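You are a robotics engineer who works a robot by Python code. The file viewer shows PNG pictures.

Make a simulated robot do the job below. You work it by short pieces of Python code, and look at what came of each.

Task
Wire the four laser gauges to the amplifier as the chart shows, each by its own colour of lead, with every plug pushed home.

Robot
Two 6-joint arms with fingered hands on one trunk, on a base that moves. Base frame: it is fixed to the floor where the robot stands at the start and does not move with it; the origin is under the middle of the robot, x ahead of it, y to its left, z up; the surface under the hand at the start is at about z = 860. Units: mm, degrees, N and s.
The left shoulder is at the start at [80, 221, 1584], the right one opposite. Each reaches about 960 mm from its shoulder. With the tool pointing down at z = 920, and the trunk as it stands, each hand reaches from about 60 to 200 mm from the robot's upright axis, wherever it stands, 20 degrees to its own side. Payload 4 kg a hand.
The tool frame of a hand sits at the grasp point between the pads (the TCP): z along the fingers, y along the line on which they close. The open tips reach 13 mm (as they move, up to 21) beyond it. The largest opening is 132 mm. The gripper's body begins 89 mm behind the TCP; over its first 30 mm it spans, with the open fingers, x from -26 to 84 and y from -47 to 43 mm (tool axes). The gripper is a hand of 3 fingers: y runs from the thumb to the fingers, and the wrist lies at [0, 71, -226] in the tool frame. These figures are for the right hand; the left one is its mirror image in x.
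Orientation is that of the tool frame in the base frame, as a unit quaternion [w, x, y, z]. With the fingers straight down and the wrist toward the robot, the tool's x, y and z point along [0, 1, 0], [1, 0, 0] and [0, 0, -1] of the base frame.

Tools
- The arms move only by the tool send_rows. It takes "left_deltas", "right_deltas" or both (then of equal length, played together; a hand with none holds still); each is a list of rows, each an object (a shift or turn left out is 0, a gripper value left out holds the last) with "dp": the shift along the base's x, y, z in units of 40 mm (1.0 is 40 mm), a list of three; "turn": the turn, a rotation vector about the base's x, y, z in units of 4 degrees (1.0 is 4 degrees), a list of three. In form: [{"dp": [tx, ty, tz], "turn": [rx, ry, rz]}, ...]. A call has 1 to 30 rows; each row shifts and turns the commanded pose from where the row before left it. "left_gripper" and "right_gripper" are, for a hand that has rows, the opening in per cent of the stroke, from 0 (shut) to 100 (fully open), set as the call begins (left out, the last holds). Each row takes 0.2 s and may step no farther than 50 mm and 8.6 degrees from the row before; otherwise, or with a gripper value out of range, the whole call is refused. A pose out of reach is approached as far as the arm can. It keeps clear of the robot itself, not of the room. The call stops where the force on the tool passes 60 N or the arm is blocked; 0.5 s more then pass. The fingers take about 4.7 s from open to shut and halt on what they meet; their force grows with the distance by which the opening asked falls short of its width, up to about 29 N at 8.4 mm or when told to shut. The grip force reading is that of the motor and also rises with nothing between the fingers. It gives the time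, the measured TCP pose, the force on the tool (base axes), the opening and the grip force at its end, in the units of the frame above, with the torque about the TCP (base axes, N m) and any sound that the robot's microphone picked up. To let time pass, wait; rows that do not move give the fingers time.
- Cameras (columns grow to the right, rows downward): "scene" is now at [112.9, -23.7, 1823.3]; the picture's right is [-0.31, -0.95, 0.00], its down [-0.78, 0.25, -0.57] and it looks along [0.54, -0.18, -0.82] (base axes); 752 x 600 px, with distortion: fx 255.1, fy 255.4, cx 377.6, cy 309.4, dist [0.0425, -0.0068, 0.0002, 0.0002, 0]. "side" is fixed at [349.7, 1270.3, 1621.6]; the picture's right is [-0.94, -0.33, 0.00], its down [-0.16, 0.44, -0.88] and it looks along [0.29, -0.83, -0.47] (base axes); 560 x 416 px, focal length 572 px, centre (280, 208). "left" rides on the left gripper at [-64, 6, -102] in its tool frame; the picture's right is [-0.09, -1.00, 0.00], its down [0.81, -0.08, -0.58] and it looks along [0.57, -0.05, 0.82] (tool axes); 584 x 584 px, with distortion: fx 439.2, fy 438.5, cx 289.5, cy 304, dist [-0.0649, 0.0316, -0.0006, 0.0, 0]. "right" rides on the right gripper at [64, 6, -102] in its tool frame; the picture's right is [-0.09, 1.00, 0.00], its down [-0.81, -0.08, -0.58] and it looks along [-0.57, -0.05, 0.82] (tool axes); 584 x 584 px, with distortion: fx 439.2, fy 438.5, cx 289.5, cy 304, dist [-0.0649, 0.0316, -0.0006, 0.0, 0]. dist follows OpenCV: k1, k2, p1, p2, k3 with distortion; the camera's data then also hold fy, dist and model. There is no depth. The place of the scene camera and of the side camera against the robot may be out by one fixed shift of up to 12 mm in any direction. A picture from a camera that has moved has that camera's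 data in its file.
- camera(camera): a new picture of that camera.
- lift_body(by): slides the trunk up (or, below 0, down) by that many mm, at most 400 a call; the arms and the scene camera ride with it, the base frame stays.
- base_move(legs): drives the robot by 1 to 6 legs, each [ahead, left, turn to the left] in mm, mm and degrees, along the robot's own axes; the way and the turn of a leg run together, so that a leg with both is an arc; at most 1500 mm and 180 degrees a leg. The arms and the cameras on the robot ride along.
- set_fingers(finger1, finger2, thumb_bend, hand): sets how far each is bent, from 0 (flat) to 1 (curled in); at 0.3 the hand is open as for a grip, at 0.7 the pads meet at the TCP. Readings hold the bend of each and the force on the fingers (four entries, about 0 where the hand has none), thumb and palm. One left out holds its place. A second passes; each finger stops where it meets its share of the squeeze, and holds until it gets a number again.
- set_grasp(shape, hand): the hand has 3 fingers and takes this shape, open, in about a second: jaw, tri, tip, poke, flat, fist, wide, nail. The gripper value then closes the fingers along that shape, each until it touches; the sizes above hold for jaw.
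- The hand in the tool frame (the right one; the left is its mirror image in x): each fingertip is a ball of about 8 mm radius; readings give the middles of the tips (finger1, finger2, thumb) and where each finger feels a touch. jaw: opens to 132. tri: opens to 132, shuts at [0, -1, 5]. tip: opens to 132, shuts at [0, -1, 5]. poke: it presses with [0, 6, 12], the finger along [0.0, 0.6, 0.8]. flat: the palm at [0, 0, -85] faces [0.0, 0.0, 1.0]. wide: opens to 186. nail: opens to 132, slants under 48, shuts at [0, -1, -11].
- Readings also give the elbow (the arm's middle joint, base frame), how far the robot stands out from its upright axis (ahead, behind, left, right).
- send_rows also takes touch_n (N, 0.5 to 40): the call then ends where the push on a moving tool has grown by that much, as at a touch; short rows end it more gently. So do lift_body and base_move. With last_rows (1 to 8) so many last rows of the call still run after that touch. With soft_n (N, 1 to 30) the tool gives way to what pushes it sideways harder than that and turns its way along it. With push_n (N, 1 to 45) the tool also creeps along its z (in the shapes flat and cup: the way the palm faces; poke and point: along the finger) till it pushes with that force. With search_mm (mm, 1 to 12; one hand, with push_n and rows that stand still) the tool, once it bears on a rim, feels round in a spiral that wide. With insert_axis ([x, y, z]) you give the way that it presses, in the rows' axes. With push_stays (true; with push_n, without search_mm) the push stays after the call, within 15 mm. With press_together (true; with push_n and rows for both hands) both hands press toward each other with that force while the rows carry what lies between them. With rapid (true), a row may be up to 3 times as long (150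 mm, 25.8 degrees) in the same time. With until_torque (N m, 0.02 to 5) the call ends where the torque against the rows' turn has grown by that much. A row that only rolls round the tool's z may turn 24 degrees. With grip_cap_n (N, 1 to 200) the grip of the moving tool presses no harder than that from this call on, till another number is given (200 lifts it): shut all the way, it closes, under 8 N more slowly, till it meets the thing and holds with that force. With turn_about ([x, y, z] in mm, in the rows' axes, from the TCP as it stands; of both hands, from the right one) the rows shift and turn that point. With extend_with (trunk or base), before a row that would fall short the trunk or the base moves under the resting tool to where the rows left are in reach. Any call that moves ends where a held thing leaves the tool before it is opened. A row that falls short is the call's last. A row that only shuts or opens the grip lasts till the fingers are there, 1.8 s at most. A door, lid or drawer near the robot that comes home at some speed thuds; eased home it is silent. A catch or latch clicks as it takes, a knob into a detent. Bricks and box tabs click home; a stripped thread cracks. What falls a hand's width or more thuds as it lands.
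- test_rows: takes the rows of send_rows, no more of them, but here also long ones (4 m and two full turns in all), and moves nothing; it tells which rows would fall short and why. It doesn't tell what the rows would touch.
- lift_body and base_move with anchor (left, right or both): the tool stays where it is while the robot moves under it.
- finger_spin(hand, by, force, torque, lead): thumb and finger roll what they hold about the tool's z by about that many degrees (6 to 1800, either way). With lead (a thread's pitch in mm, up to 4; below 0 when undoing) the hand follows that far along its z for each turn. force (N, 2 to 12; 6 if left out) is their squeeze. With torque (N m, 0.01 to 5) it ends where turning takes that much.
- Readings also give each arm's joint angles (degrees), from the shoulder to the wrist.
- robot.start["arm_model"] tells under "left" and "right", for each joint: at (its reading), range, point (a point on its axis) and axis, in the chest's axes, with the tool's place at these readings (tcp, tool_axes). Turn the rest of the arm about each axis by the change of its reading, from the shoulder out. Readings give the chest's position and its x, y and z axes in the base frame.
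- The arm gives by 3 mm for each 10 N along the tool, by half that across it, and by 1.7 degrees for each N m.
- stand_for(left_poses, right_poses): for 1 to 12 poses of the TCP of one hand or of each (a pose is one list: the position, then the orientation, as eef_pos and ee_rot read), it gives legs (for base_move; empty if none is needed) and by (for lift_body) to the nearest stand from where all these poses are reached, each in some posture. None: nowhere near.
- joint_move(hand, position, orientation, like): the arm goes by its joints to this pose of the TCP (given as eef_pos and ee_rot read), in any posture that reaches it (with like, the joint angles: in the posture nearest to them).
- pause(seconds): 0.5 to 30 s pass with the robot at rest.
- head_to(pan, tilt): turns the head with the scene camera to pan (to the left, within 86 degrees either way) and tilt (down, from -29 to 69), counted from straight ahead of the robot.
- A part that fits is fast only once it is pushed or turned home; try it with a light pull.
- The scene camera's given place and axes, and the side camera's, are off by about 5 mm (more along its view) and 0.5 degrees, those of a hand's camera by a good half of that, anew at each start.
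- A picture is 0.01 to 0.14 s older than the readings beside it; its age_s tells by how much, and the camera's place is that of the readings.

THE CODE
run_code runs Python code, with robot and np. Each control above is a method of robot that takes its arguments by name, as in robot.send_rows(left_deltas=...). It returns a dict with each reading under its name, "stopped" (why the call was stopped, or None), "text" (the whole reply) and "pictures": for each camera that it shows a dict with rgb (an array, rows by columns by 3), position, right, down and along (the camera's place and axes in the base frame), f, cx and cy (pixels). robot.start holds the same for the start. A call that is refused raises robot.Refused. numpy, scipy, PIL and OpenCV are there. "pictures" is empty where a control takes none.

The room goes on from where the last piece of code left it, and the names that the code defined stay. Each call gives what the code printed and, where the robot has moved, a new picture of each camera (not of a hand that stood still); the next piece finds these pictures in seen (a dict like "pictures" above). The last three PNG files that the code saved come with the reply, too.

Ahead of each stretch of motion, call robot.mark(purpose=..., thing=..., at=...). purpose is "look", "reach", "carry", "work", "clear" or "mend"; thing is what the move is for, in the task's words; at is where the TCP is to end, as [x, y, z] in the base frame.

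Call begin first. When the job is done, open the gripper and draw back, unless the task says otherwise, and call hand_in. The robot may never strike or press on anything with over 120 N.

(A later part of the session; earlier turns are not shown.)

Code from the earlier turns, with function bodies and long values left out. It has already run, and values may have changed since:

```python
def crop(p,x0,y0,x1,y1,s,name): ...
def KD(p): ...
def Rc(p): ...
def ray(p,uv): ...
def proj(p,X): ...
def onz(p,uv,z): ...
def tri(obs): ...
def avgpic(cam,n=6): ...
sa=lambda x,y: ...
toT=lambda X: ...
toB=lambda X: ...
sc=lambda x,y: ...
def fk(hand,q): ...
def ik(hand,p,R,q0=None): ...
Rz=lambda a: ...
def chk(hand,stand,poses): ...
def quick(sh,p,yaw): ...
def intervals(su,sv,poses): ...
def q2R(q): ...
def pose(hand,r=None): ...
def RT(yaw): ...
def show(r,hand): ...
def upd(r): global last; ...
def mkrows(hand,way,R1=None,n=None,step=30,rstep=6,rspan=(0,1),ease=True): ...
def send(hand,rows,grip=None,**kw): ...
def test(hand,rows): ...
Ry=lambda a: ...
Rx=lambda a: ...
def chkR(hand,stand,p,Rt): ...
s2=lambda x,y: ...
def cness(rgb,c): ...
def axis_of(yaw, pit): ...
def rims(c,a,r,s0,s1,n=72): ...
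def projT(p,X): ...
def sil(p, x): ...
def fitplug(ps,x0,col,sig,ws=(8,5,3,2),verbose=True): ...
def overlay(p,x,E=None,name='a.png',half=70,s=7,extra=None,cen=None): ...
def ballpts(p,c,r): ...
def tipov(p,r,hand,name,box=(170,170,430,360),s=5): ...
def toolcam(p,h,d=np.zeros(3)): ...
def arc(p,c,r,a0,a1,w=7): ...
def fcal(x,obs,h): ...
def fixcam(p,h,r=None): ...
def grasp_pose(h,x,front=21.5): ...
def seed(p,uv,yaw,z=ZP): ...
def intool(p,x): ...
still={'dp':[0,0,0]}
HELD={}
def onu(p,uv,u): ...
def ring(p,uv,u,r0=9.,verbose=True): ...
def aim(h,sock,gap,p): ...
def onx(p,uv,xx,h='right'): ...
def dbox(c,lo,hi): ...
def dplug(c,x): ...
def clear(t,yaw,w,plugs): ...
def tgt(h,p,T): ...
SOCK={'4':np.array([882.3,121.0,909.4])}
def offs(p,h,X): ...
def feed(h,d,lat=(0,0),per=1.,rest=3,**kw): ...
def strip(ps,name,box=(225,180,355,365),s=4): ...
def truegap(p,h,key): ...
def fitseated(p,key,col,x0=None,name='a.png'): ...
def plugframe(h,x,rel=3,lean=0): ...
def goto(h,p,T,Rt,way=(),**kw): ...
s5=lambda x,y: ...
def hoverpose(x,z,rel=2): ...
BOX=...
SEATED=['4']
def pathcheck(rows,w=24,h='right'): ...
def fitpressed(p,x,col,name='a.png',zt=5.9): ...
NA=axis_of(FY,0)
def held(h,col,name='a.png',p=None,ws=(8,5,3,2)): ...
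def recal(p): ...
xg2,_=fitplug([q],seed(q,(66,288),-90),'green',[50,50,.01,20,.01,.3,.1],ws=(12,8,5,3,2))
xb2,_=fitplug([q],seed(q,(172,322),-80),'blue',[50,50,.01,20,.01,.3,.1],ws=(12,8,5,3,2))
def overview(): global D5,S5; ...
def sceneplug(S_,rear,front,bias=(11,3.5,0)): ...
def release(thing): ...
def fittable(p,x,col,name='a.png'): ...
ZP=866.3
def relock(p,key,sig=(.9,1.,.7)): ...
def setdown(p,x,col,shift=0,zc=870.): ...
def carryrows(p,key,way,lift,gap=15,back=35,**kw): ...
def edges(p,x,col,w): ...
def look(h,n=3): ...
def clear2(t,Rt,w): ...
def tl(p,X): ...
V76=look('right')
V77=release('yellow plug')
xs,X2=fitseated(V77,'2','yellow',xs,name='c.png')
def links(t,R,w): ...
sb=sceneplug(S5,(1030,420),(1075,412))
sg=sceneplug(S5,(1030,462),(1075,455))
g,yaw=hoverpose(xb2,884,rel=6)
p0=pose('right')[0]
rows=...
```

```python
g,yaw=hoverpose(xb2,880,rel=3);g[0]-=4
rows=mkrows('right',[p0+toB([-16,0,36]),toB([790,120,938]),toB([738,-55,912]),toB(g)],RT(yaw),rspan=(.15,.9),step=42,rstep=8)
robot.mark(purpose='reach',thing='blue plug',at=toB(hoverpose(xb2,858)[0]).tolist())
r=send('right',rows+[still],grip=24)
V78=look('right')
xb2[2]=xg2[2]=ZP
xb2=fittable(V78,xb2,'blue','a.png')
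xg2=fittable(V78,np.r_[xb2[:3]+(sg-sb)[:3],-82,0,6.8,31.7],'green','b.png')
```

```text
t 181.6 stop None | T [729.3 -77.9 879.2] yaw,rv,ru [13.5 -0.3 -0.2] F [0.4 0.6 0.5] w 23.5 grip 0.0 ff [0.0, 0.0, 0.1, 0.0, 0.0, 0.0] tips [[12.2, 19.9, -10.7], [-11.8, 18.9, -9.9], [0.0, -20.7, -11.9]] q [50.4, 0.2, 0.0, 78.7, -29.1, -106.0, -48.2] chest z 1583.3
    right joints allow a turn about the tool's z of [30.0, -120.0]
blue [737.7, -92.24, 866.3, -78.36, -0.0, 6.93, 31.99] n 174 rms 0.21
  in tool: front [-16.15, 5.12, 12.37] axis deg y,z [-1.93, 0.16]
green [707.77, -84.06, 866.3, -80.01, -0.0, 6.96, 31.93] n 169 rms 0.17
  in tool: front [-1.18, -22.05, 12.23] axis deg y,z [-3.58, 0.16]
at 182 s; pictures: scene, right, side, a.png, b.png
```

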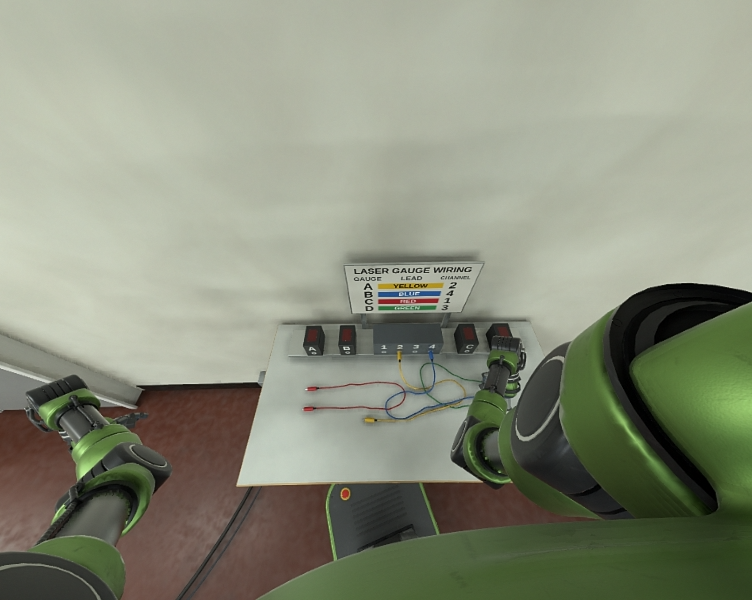

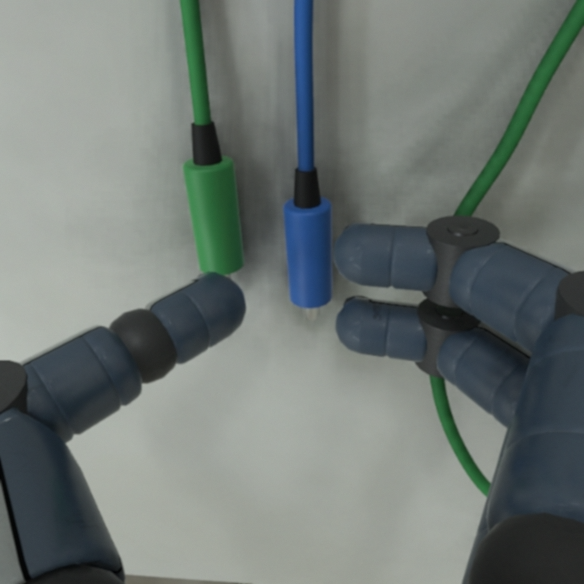

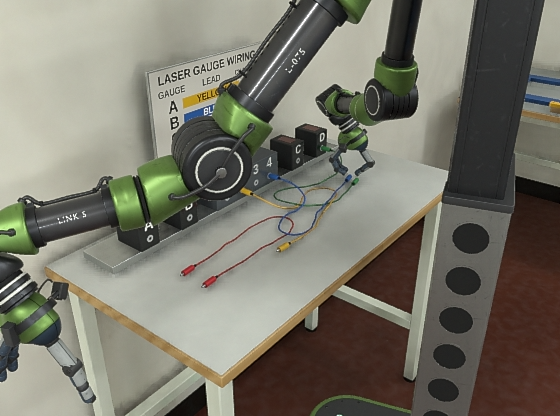

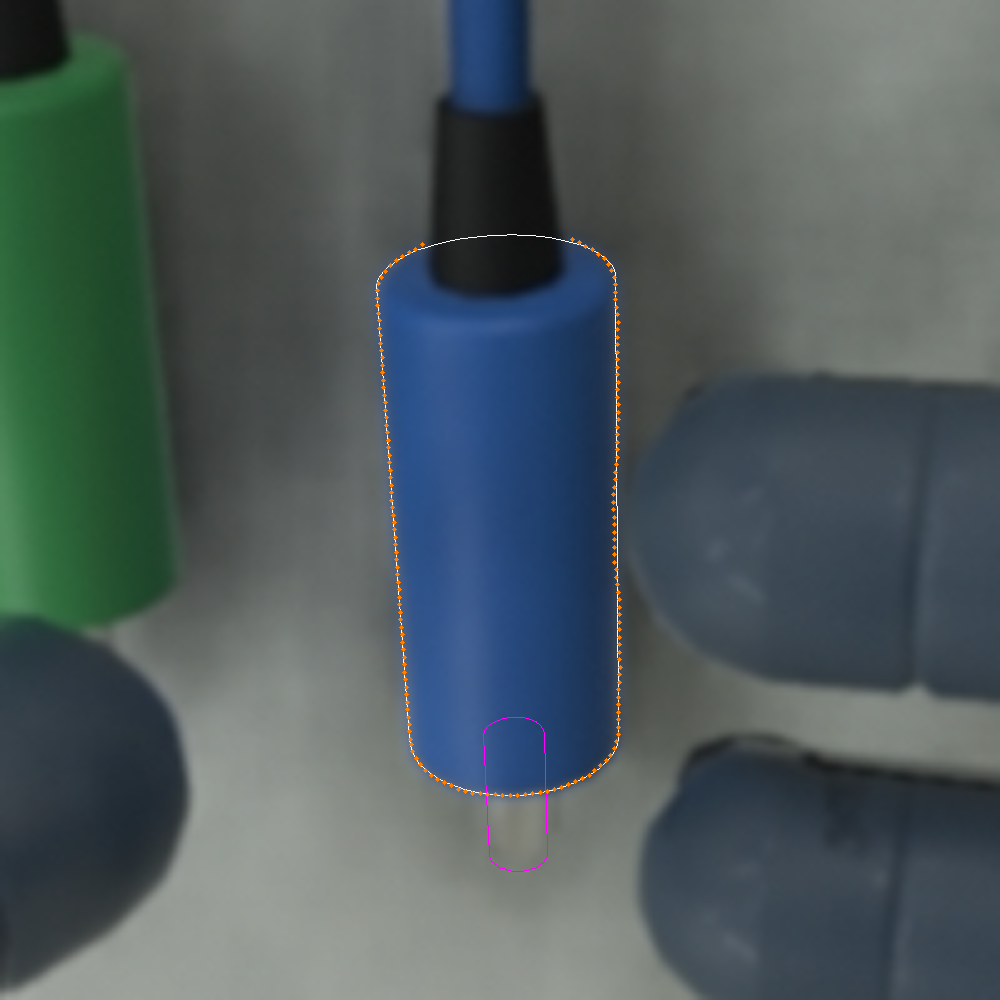

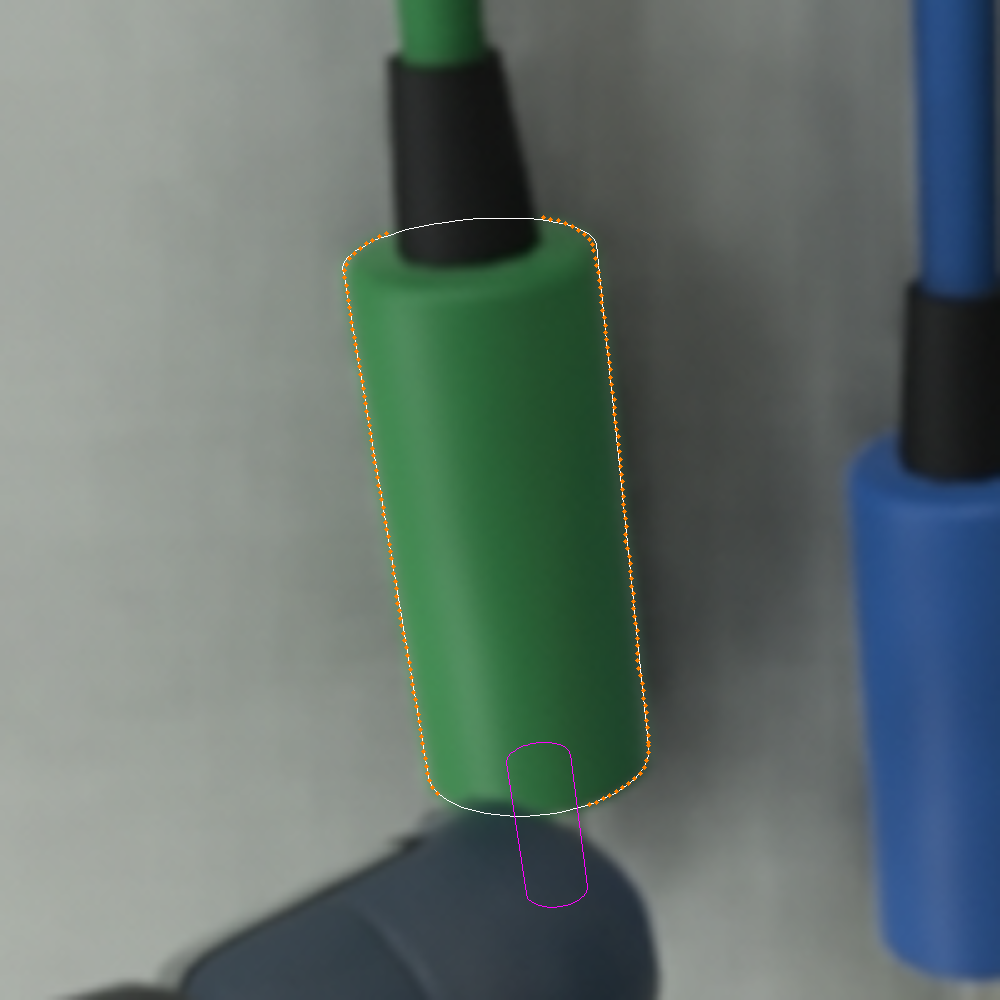

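```python
p0,R0=pose('right');zc=toT(V78['t'])[2]
def P_(x,y,z):
    d=V78['R']@np.array([x,y,0.]);d[2]=z-zc;return d
pts=[np.zeros(3),P_(2,5,876),P_(4.3,10.5,871),P_(4.5,11.2,866),P_(4.5,11.8,863),P_(4.5,14,861),P_(4.5,16.2,859)]
rows=[{'dp':((b-a)/40).tolist()} for a,b in zip(pts,pts[1:])]
r=send('right',rows+[still]*2,grip=20.5)
V79=look('right')
x0=xb2.copy();x0[:3]+=toT(V78['R']@[0,7,0]);x0[2]=ZP
xb2=fittable(V79,x0,'blue','a.png')
```

```text
t 183.2 stop None | T [742.5 -70.  859.5] yaw,rv,ru [13.5 -0.3 -0.2] F [-0.9  0.1 -0.3] w 20.0 grip 0.1 ff [0.0, 0.0, 0.0, 0.0, 0.1, 0.0] tips [[12.5, 16.7, -11.0], [-12.4, 18.0, -9.7], [0.0, -18.8, -12.0]] q [48.0, 2.4, 0.0, 72.8, -27.6, -103.9, -44.4] chest z 1583.3
    left_mean force [0.45, -0.27, -0.13]
    right_mean force [0.17, 0.1, 0.17]
    right joints allow a turn about the tool's z of [230.0, -120.0]
blue [742.2, -91.02, 866.3, -77.81, -0.0, 6.96, 31.82] n 160 rms 0.18
  in tool: front [-21.15, -5.12, -6.85] axis deg y,z [-1.37, 0.13]
at 183 s; pictures: scene, right, side, a.png
```

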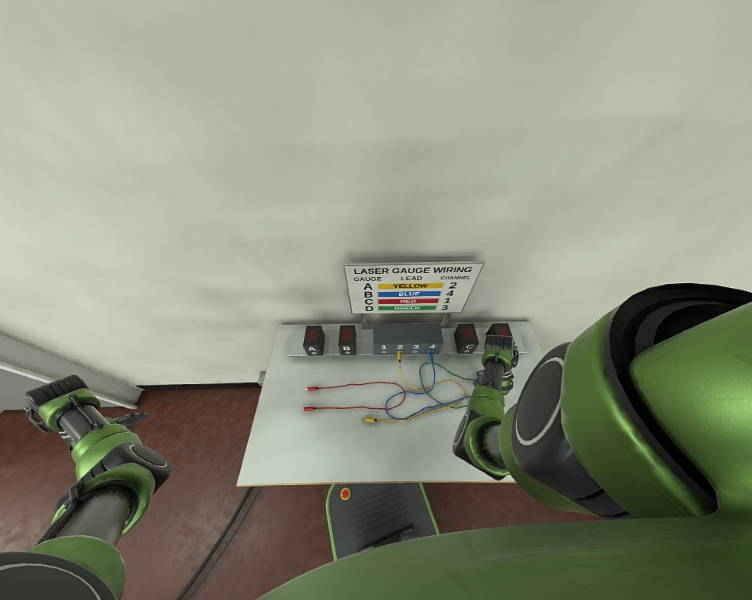

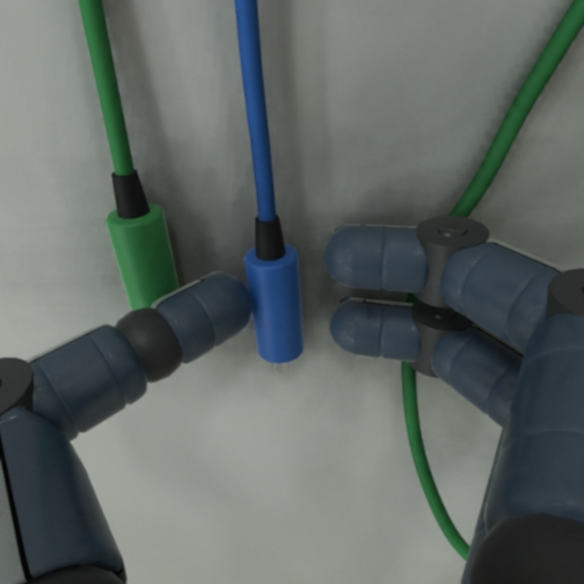

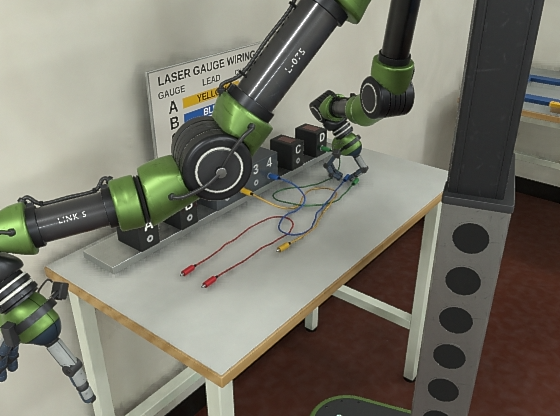

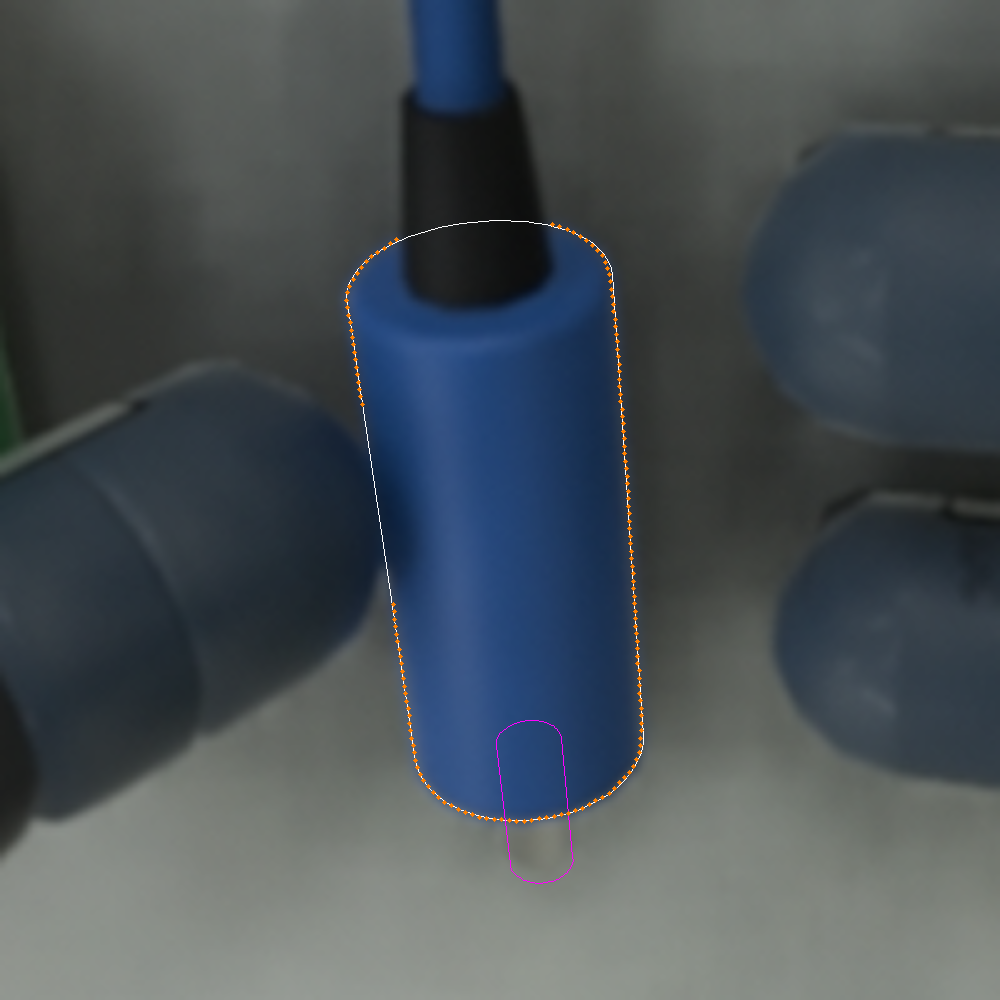

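```python
def nailshut(x,col,dy=0,dx=0,dz=-2.5,push=7):
    p0,R0=pose('right');d=R0@np.array([dx,dy,0.]);d[2]=dz
    send('right',[{'dp':(d/80).tolist()}]*2+[still],grip=16.5,push_n=push)
    send('right',[still]*2,grip=0,grip_cap_n=8,push_n=push)
    q=look('right');x=x.copy();c=toT(q['t']+q['R']@[-20.9,0,0]);x[:2]=c[:2];x[2]=ZP;x[3]=np.degrees(np.arctan2(*toT(q['R']@[-1,0,0])[1::-1]))
    x,E=fitplug([q],x,col,[50,50,.01,20,.01,.3,.5],ws=(12,10,8,5,3,2));HELD['right']=intool(q,x);overlay(q,x,E[0],'a.png',100,5)
    return q,x
V80,xb2=nailshut(xb2,'blue',dy=-1.5,dx=-.3,dz=-3)
```

```text
t 184.5 stop None | T [741.7 -69.9 856.9] yaw,rv,ru [13.5 -0.3 -0.3] F [ 1.1  2.4 12.4] w 16.0 grip 0.0 ff [1.1, 1.3, 0.1, 0.1, 9.6, 0.0] tips [[11.7, 16.7, -11.0], [-11.5, 15.8, -11.7], [-0.2, -15.1, -13.1]] q [48.2, 2.8, 0.0, 71.6, -27.6, -103.2, -44.0] chest z 1583.7
    right_touch [[11.8, 15.7, -2.7], [-11.0, 15.4, -2.2], [2.1, -13.1, -2.7]]
    right joints allow a turn about the tool's z of [230.0, -120.0]
t 185.6 stop None | T [741.6 -72.1 857.2] yaw,rv,ru [13.5 -0.2 -0.3] F [-0.2  0.6  4.4] w 10.3 grip 8.3 ff [3.7, 4.4, 0.0, 0.1, 10.5, 0.0] tips [[11.8, 13.0, -11.7], [-11.8, 12.8, -11.1], [0.0, -13.2, -12.0]] q [48.3, 2.6, 0.0, 72.0, -27.7, -103.3, -44.3] chest z 1584.4
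    left_mean force [-0.4, -0.19, 0.03]
    right_mean force [-0.63, 0.63, 6.08]
    right_touch [[11.2, 7.7, -10.9], [-12.0, 7.1, -9.7], [-0.7, -8.8, -9.2]]
    right joints allow a turn about the tool's z of [230.0, -120.0]
blue [745.62, -91.32, 866.3, -76.32, -0.0, 6.91, 31.85] n 79 rms 0.18
  in tool: front [-20.75, -0.5, -9.76] axis deg y,z [0.1, 0.22]
at 186 s; pictures: scene, right, side, a.png
```

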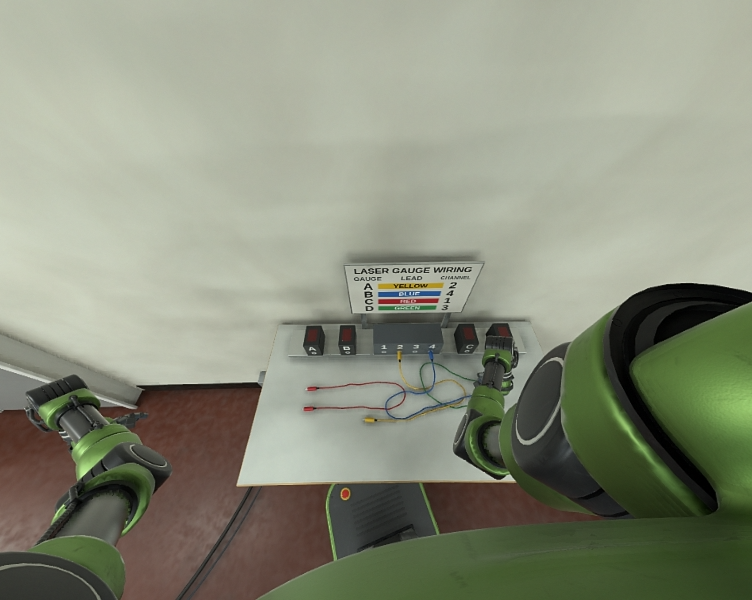

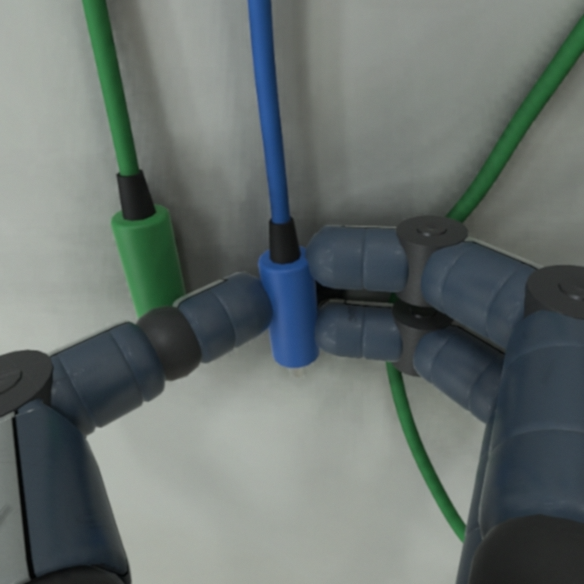

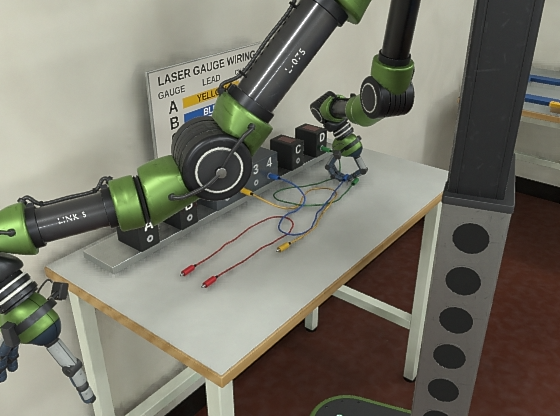

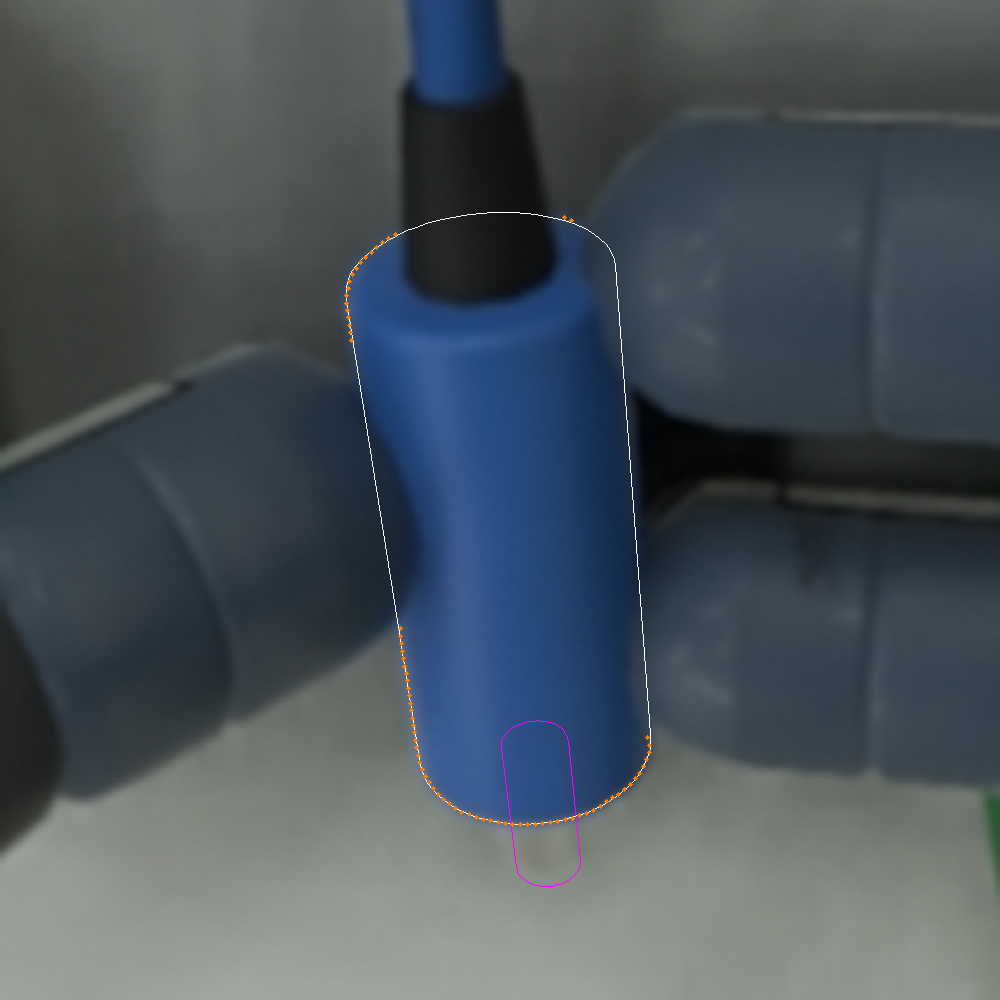

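```python
t,R=aim('right',SOCK['B'],16,V80);p0=pose('right')[0];t=t+[0,0,1.2]
rows=mkrows('right',[p0+[0,0,40],toB([785,20,925]),toB([790,200,930]),toB([795,385,922]),t-toB(30*NA)+[0,0,2],t],R,rspan=(.04,.5),rstep=8,n=26)
print(toT(t));pathcheck(rows,11);test('right',rows)
t2=t+toB(24*NA)+[0,0,-5]
test('right',rows[:-1]+[{'dp':((t2-t)/40).tolist()}])
print(max(np.linalg.norm(r_['turn'])*4 for r_ in rows),max(np.linalg.norm(r_['dp'])*40 for r_ in rows))
```

```text
[851.8 441.2 900.5]
clear boxes [78 80 79 74 67 59 52 56 48 51 57 63 69 68 67 67 66 69 64 59 52 42 31 20 12 10] 
 plugs [ 77  77  80  89 102 119 100  80  61  44  45  55  58  49  50  60  67  82  98 113 125 134 139 139 138 138]
every row is in reach
right fingertips at the last pose, as now bent (base frame): [[939.0, 174.0, 909.0], [962.0, 166.0, 910.0], [942.0, 145.0, 911.0]]
every row is in reach
right fingertips at the last pose, as now bent (base frame): [[960.0, 167.0, 905.0], [982.0, 159.0, 905.0], [962.0, 138.0, 907.0]]
9.428233001846287 33.97834780290874
at 186 s; pictures: scene, side
```

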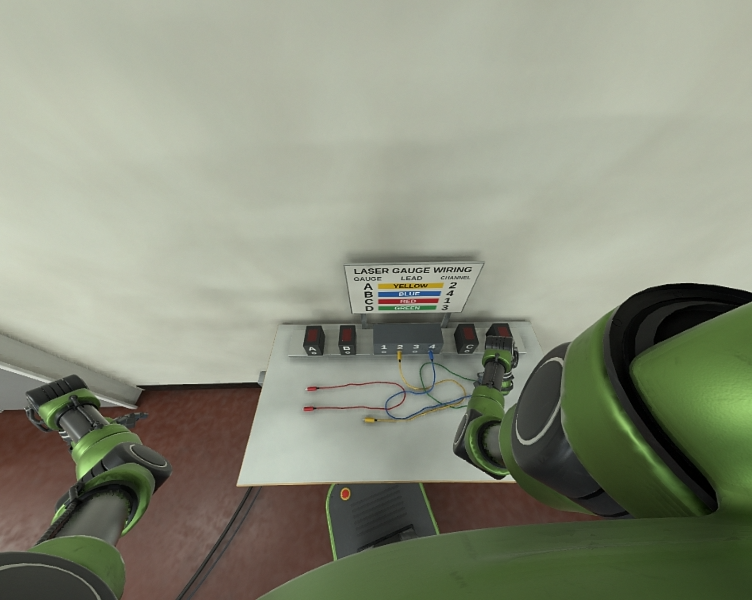

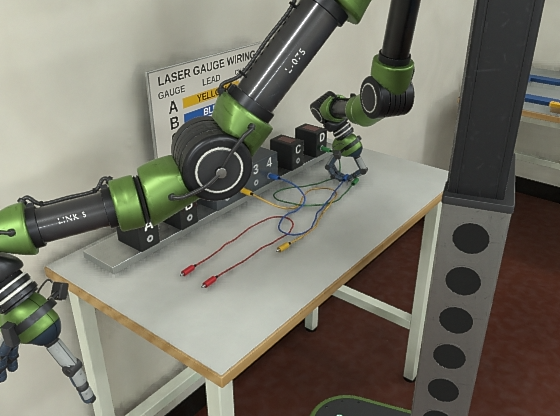

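```python
rows=mkrows('right',[p0+[0,0,40],toB([785,20,925]),toB([790,200,930]),toB([795,385,922]),t-toB(30*NA)+[0,0,2],t],R,rspan=(.04,.62),rstep=8,n=26)
robot.mark(purpose='carry',thing='blue plug',at=t.tolist())
r=send('right',rows+[still],grip_cap_n=12)
V81,xh=held('right','blue','a.png');XB=relock(V81,'B');g,d=offs(V81,'right',XB)
strip([V80,V81],'b.png')
```

```text
t 191.9 stop None | T [850.7 443.7 899.1] yaw,rv,ru [88.7 -0.2  0. ] F [-0.  -0.5  0.9] w 9.7 grip 12.1 ff [4.9, 5.7, 0.0, 0.1, 10.3, 0.0] tips [[11.8, 13.0, -11.7], [-11.5, 12.8, -9.9], [0.0, -13.2, -12.0]] q [-28.7, 27.3, 0.0, 44.9, -26.7, -102.0, -41.4] chest z 1584.7
    right_touch [[11.0, 7.0, -11.0], [-11.6, 7.6, -9.5], [0.7, -7.6, -11.4]]
    right joints allow a turn about the tool's z of [220.0, -120.0]
blue [870.9, 443.87, 908.87, -1.14, -0.04, 6.83, 31.87] n 73 rms 0.26
  in tool: front [-20.78, -0.26, -9.77] axis deg y,z [0.18, 0.23]
ring [888.22, 442.41, 907.82] r 9.186 n 55 med 0.052
  socket here [887.87, 442.44, 908.15]
  gap 16.99  pin off v 1.11 z 0.71
at 192 s; pictures: scene, right, side, a.png, b.png
```

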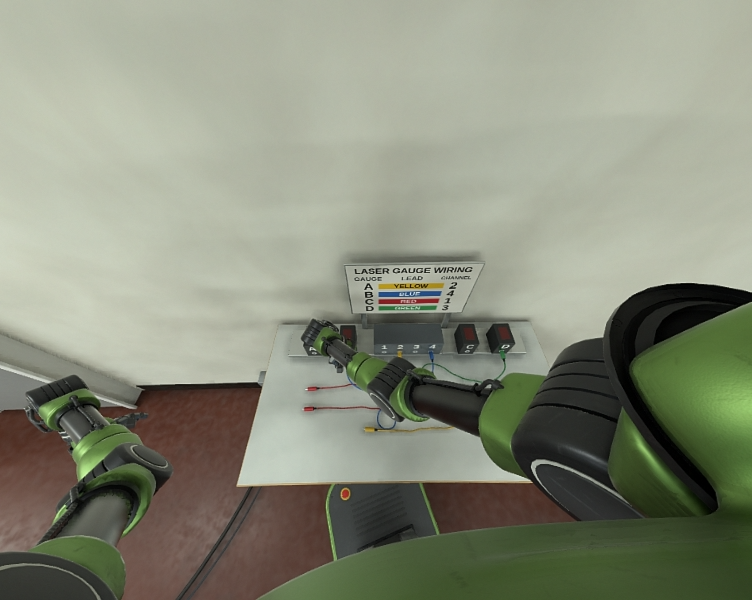

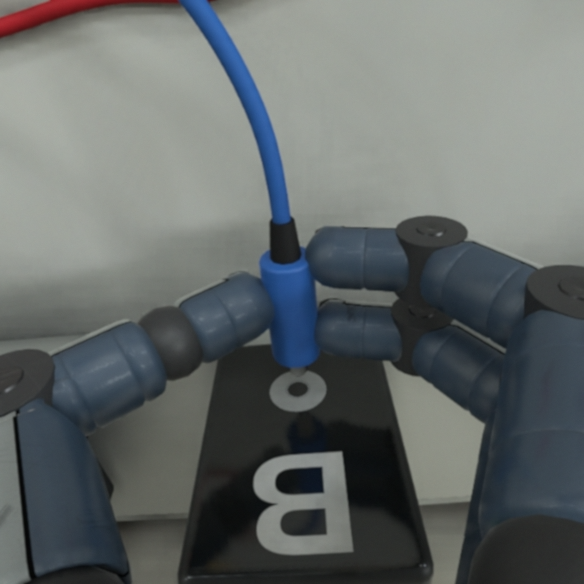

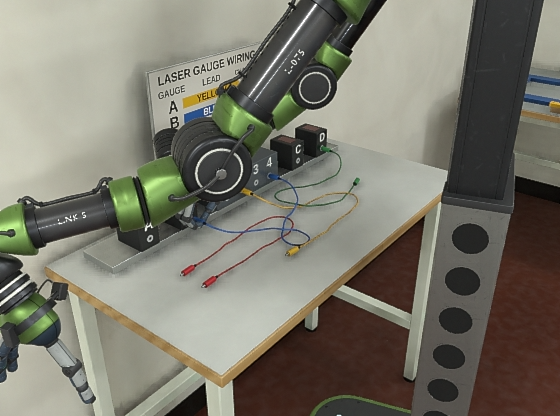

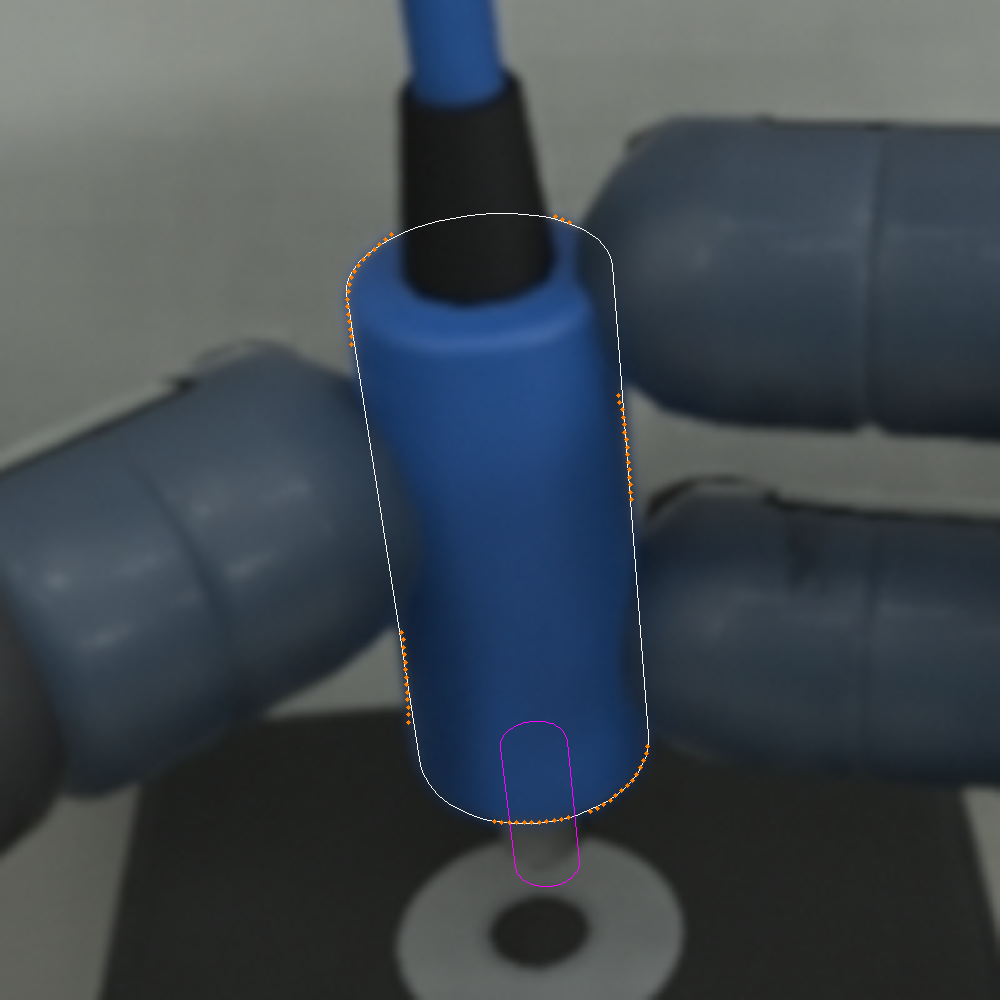

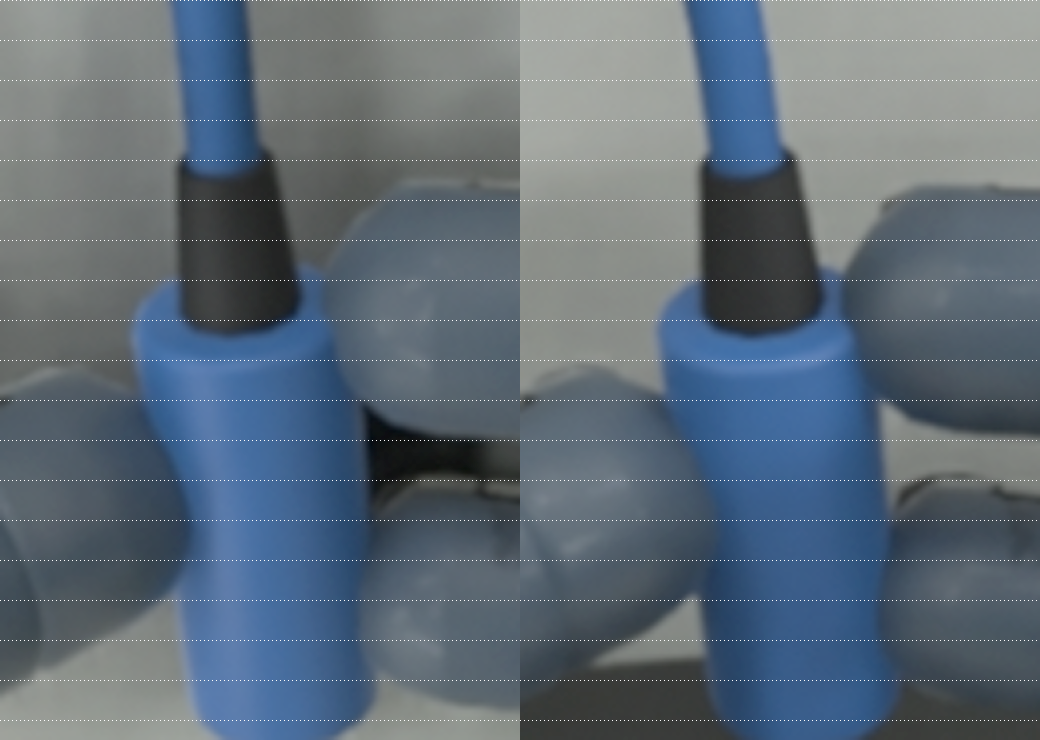

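```python
robot.mark(purpose='work',thing='blue plug into gauge B',at=(pose('right')[0]+toB(17*NA)).tolist())
r=feed('right',6.5,lat=(-.8,-1.6),per=2.2,rest=1)
V82,xh=held('right','blue','a.png');XB=relock(V82,'B');g,d=offs(V82,'right',XB)
```

```text
t 193.0 stop None | T [857.8 443.3 897.8] yaw,rv,ru [88.7 -0.2  0. ] F [ 0.9 -0.2 -0.2] w 9.7 grip 12.0 ff [4.8, 5.6, 0.1, 0.1, 10.4, 0.0] tips [[11.8, 13.0, -11.7], [-11.5, 12.8, -9.9], [0.0, -13.2, -12.0]] q [-28.0, 28.6, 0.0, 42.3, -26.9, -100.5, -41.3] chest z 1584.7
    right_touch [[11.2, 7.1, -11.6], [-11.7, 6.9, -10.5], [0.9, -7.0, -11.5]]
    right joints allow a turn about the tool's z of [220.0, -120.0]
blue [877.54, 442.28, 907.12, -1.49, -0.1, 6.87, 31.77] n 91 rms 0.25
  in tool: front [-20.64, -0.4, -9.79] axis deg y,z [-0.17, 0.24]
ring [888.22, 441.93, 908.42] r 9.202 n 49 med 0.049
  socket here [888.08, 441.94, 908.56]
  gap 10.55  pin off v 0.09 z -1.45
at 193 s; pictures: scene, right, side, a.png
```

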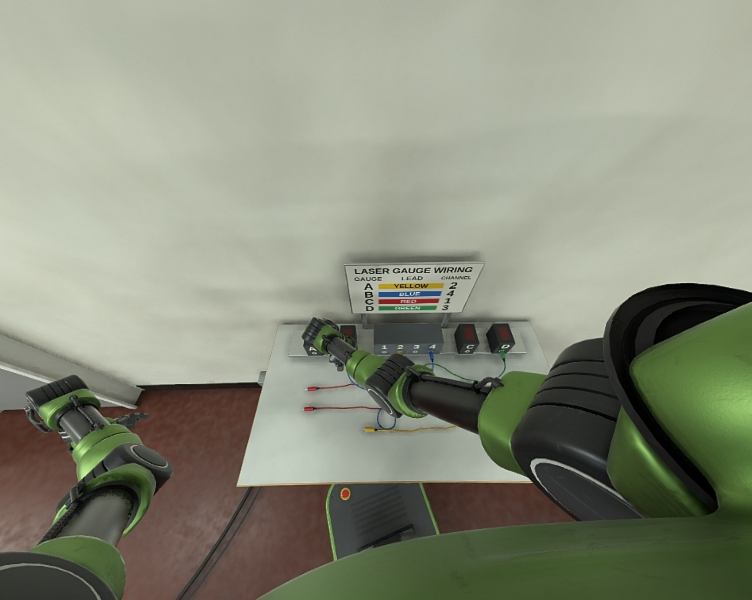

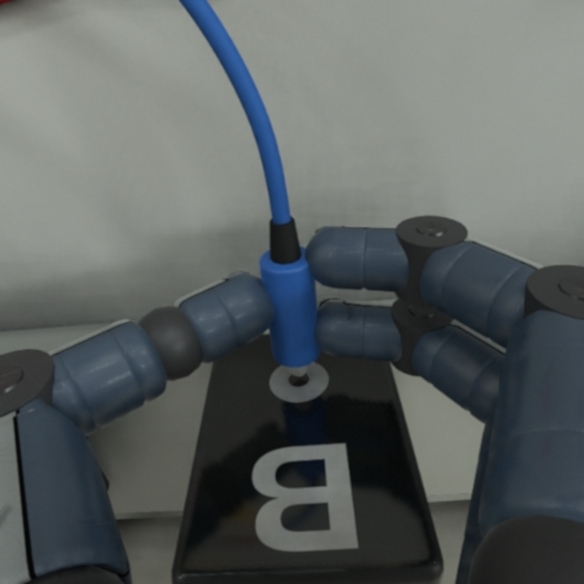

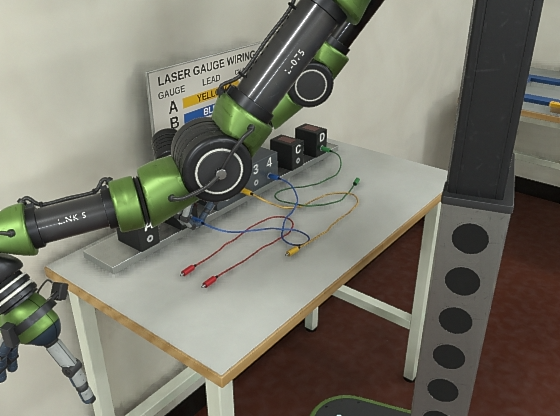

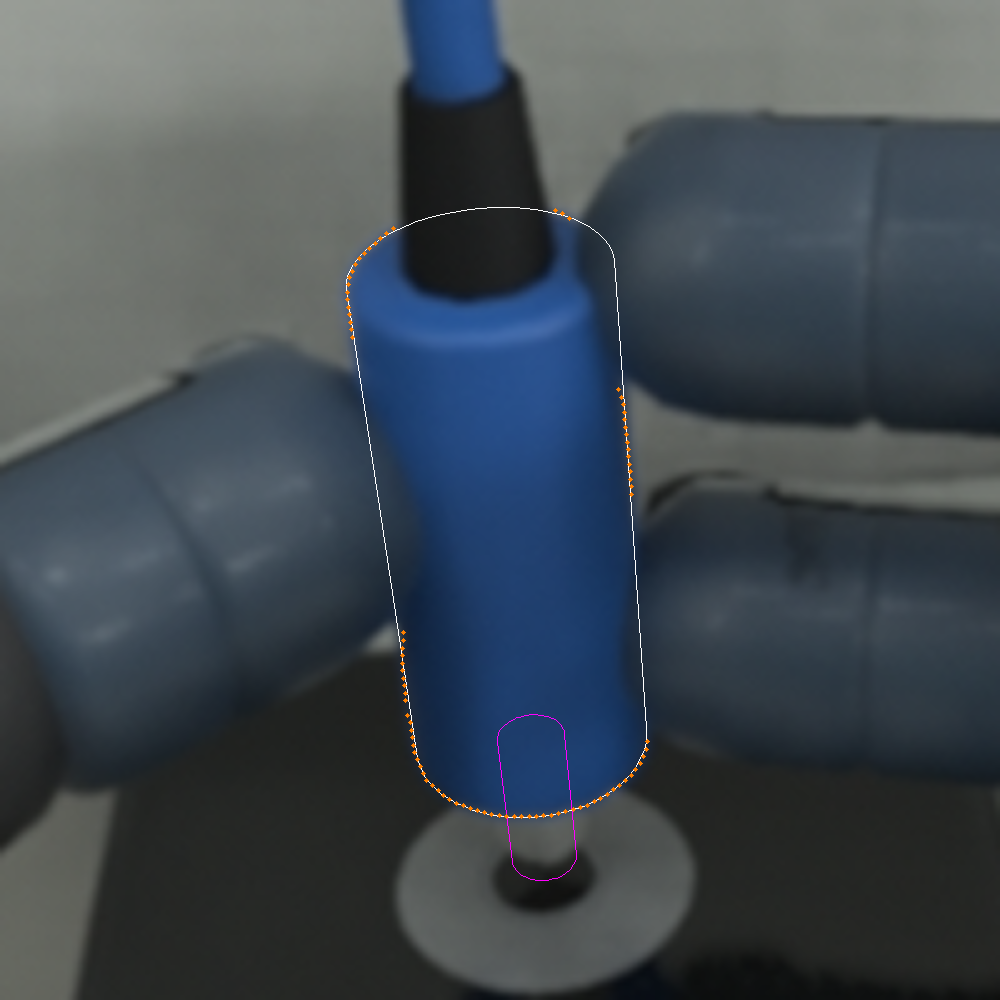

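```python
r=feed('right',8.5,lat=(.2,.2),per=1.25,rest=2)
V83,xh=held('right','blue','a.png');XB=relock(V83,'B');g,d=offs(V83,'right',XB);truegap(V83,'right','B')
strip([V82,V83],'b.png')
```

```text
t 194.9 stop None | T [864.4 442.9 897.8] yaw,rv,ru [88.4 -0.2  0. ] F [-5.4 -0.4  0.9] w 9.7 grip 12.8 ff [4.9, 5.6, 0.0, 0.0, 10.9, 0.0] tips [[11.8, 13.0, -11.7], [-11.5, 12.8, -9.9], [0.0, -13.2, -12.0]] q [-27.5, 30.2, 0.0, 39.5, -27.1, -99.4, -41.2] chest z 1584.8
    left_mean force [0.38, 0.25, 0.1]
    right_mean force [-4.87, 1.76, 0.78]
    right_touch [[12.3, 6.6, -10.9], [-11.4, 6.4, -9.4], [0.1, -6.8, -12.1]]
    right joints allow a turn about the tool's z of [220.0, -120.0]
  mean F (bench) [-5.18, 0.17, 0.78]
blue [883.8, 442.14, 906.92, -1.99, -0.1, 6.86, 31.98] n 92 rms 0.26
  in tool: front [-20.46, -0.58, -9.83] axis deg y,z [-0.53, 0.25]
ring [888.22, 442.13, 908.61] r 9.179 n 40 med 0.05
  socket here [888.24, 442.13, 908.59]
  gap 4.43  pin off v -0.20 z -1.68
  gap along axis 6.01 (ring r 9.18)
at 195 s; pictures: scene, right, side, a.png, b.png
```

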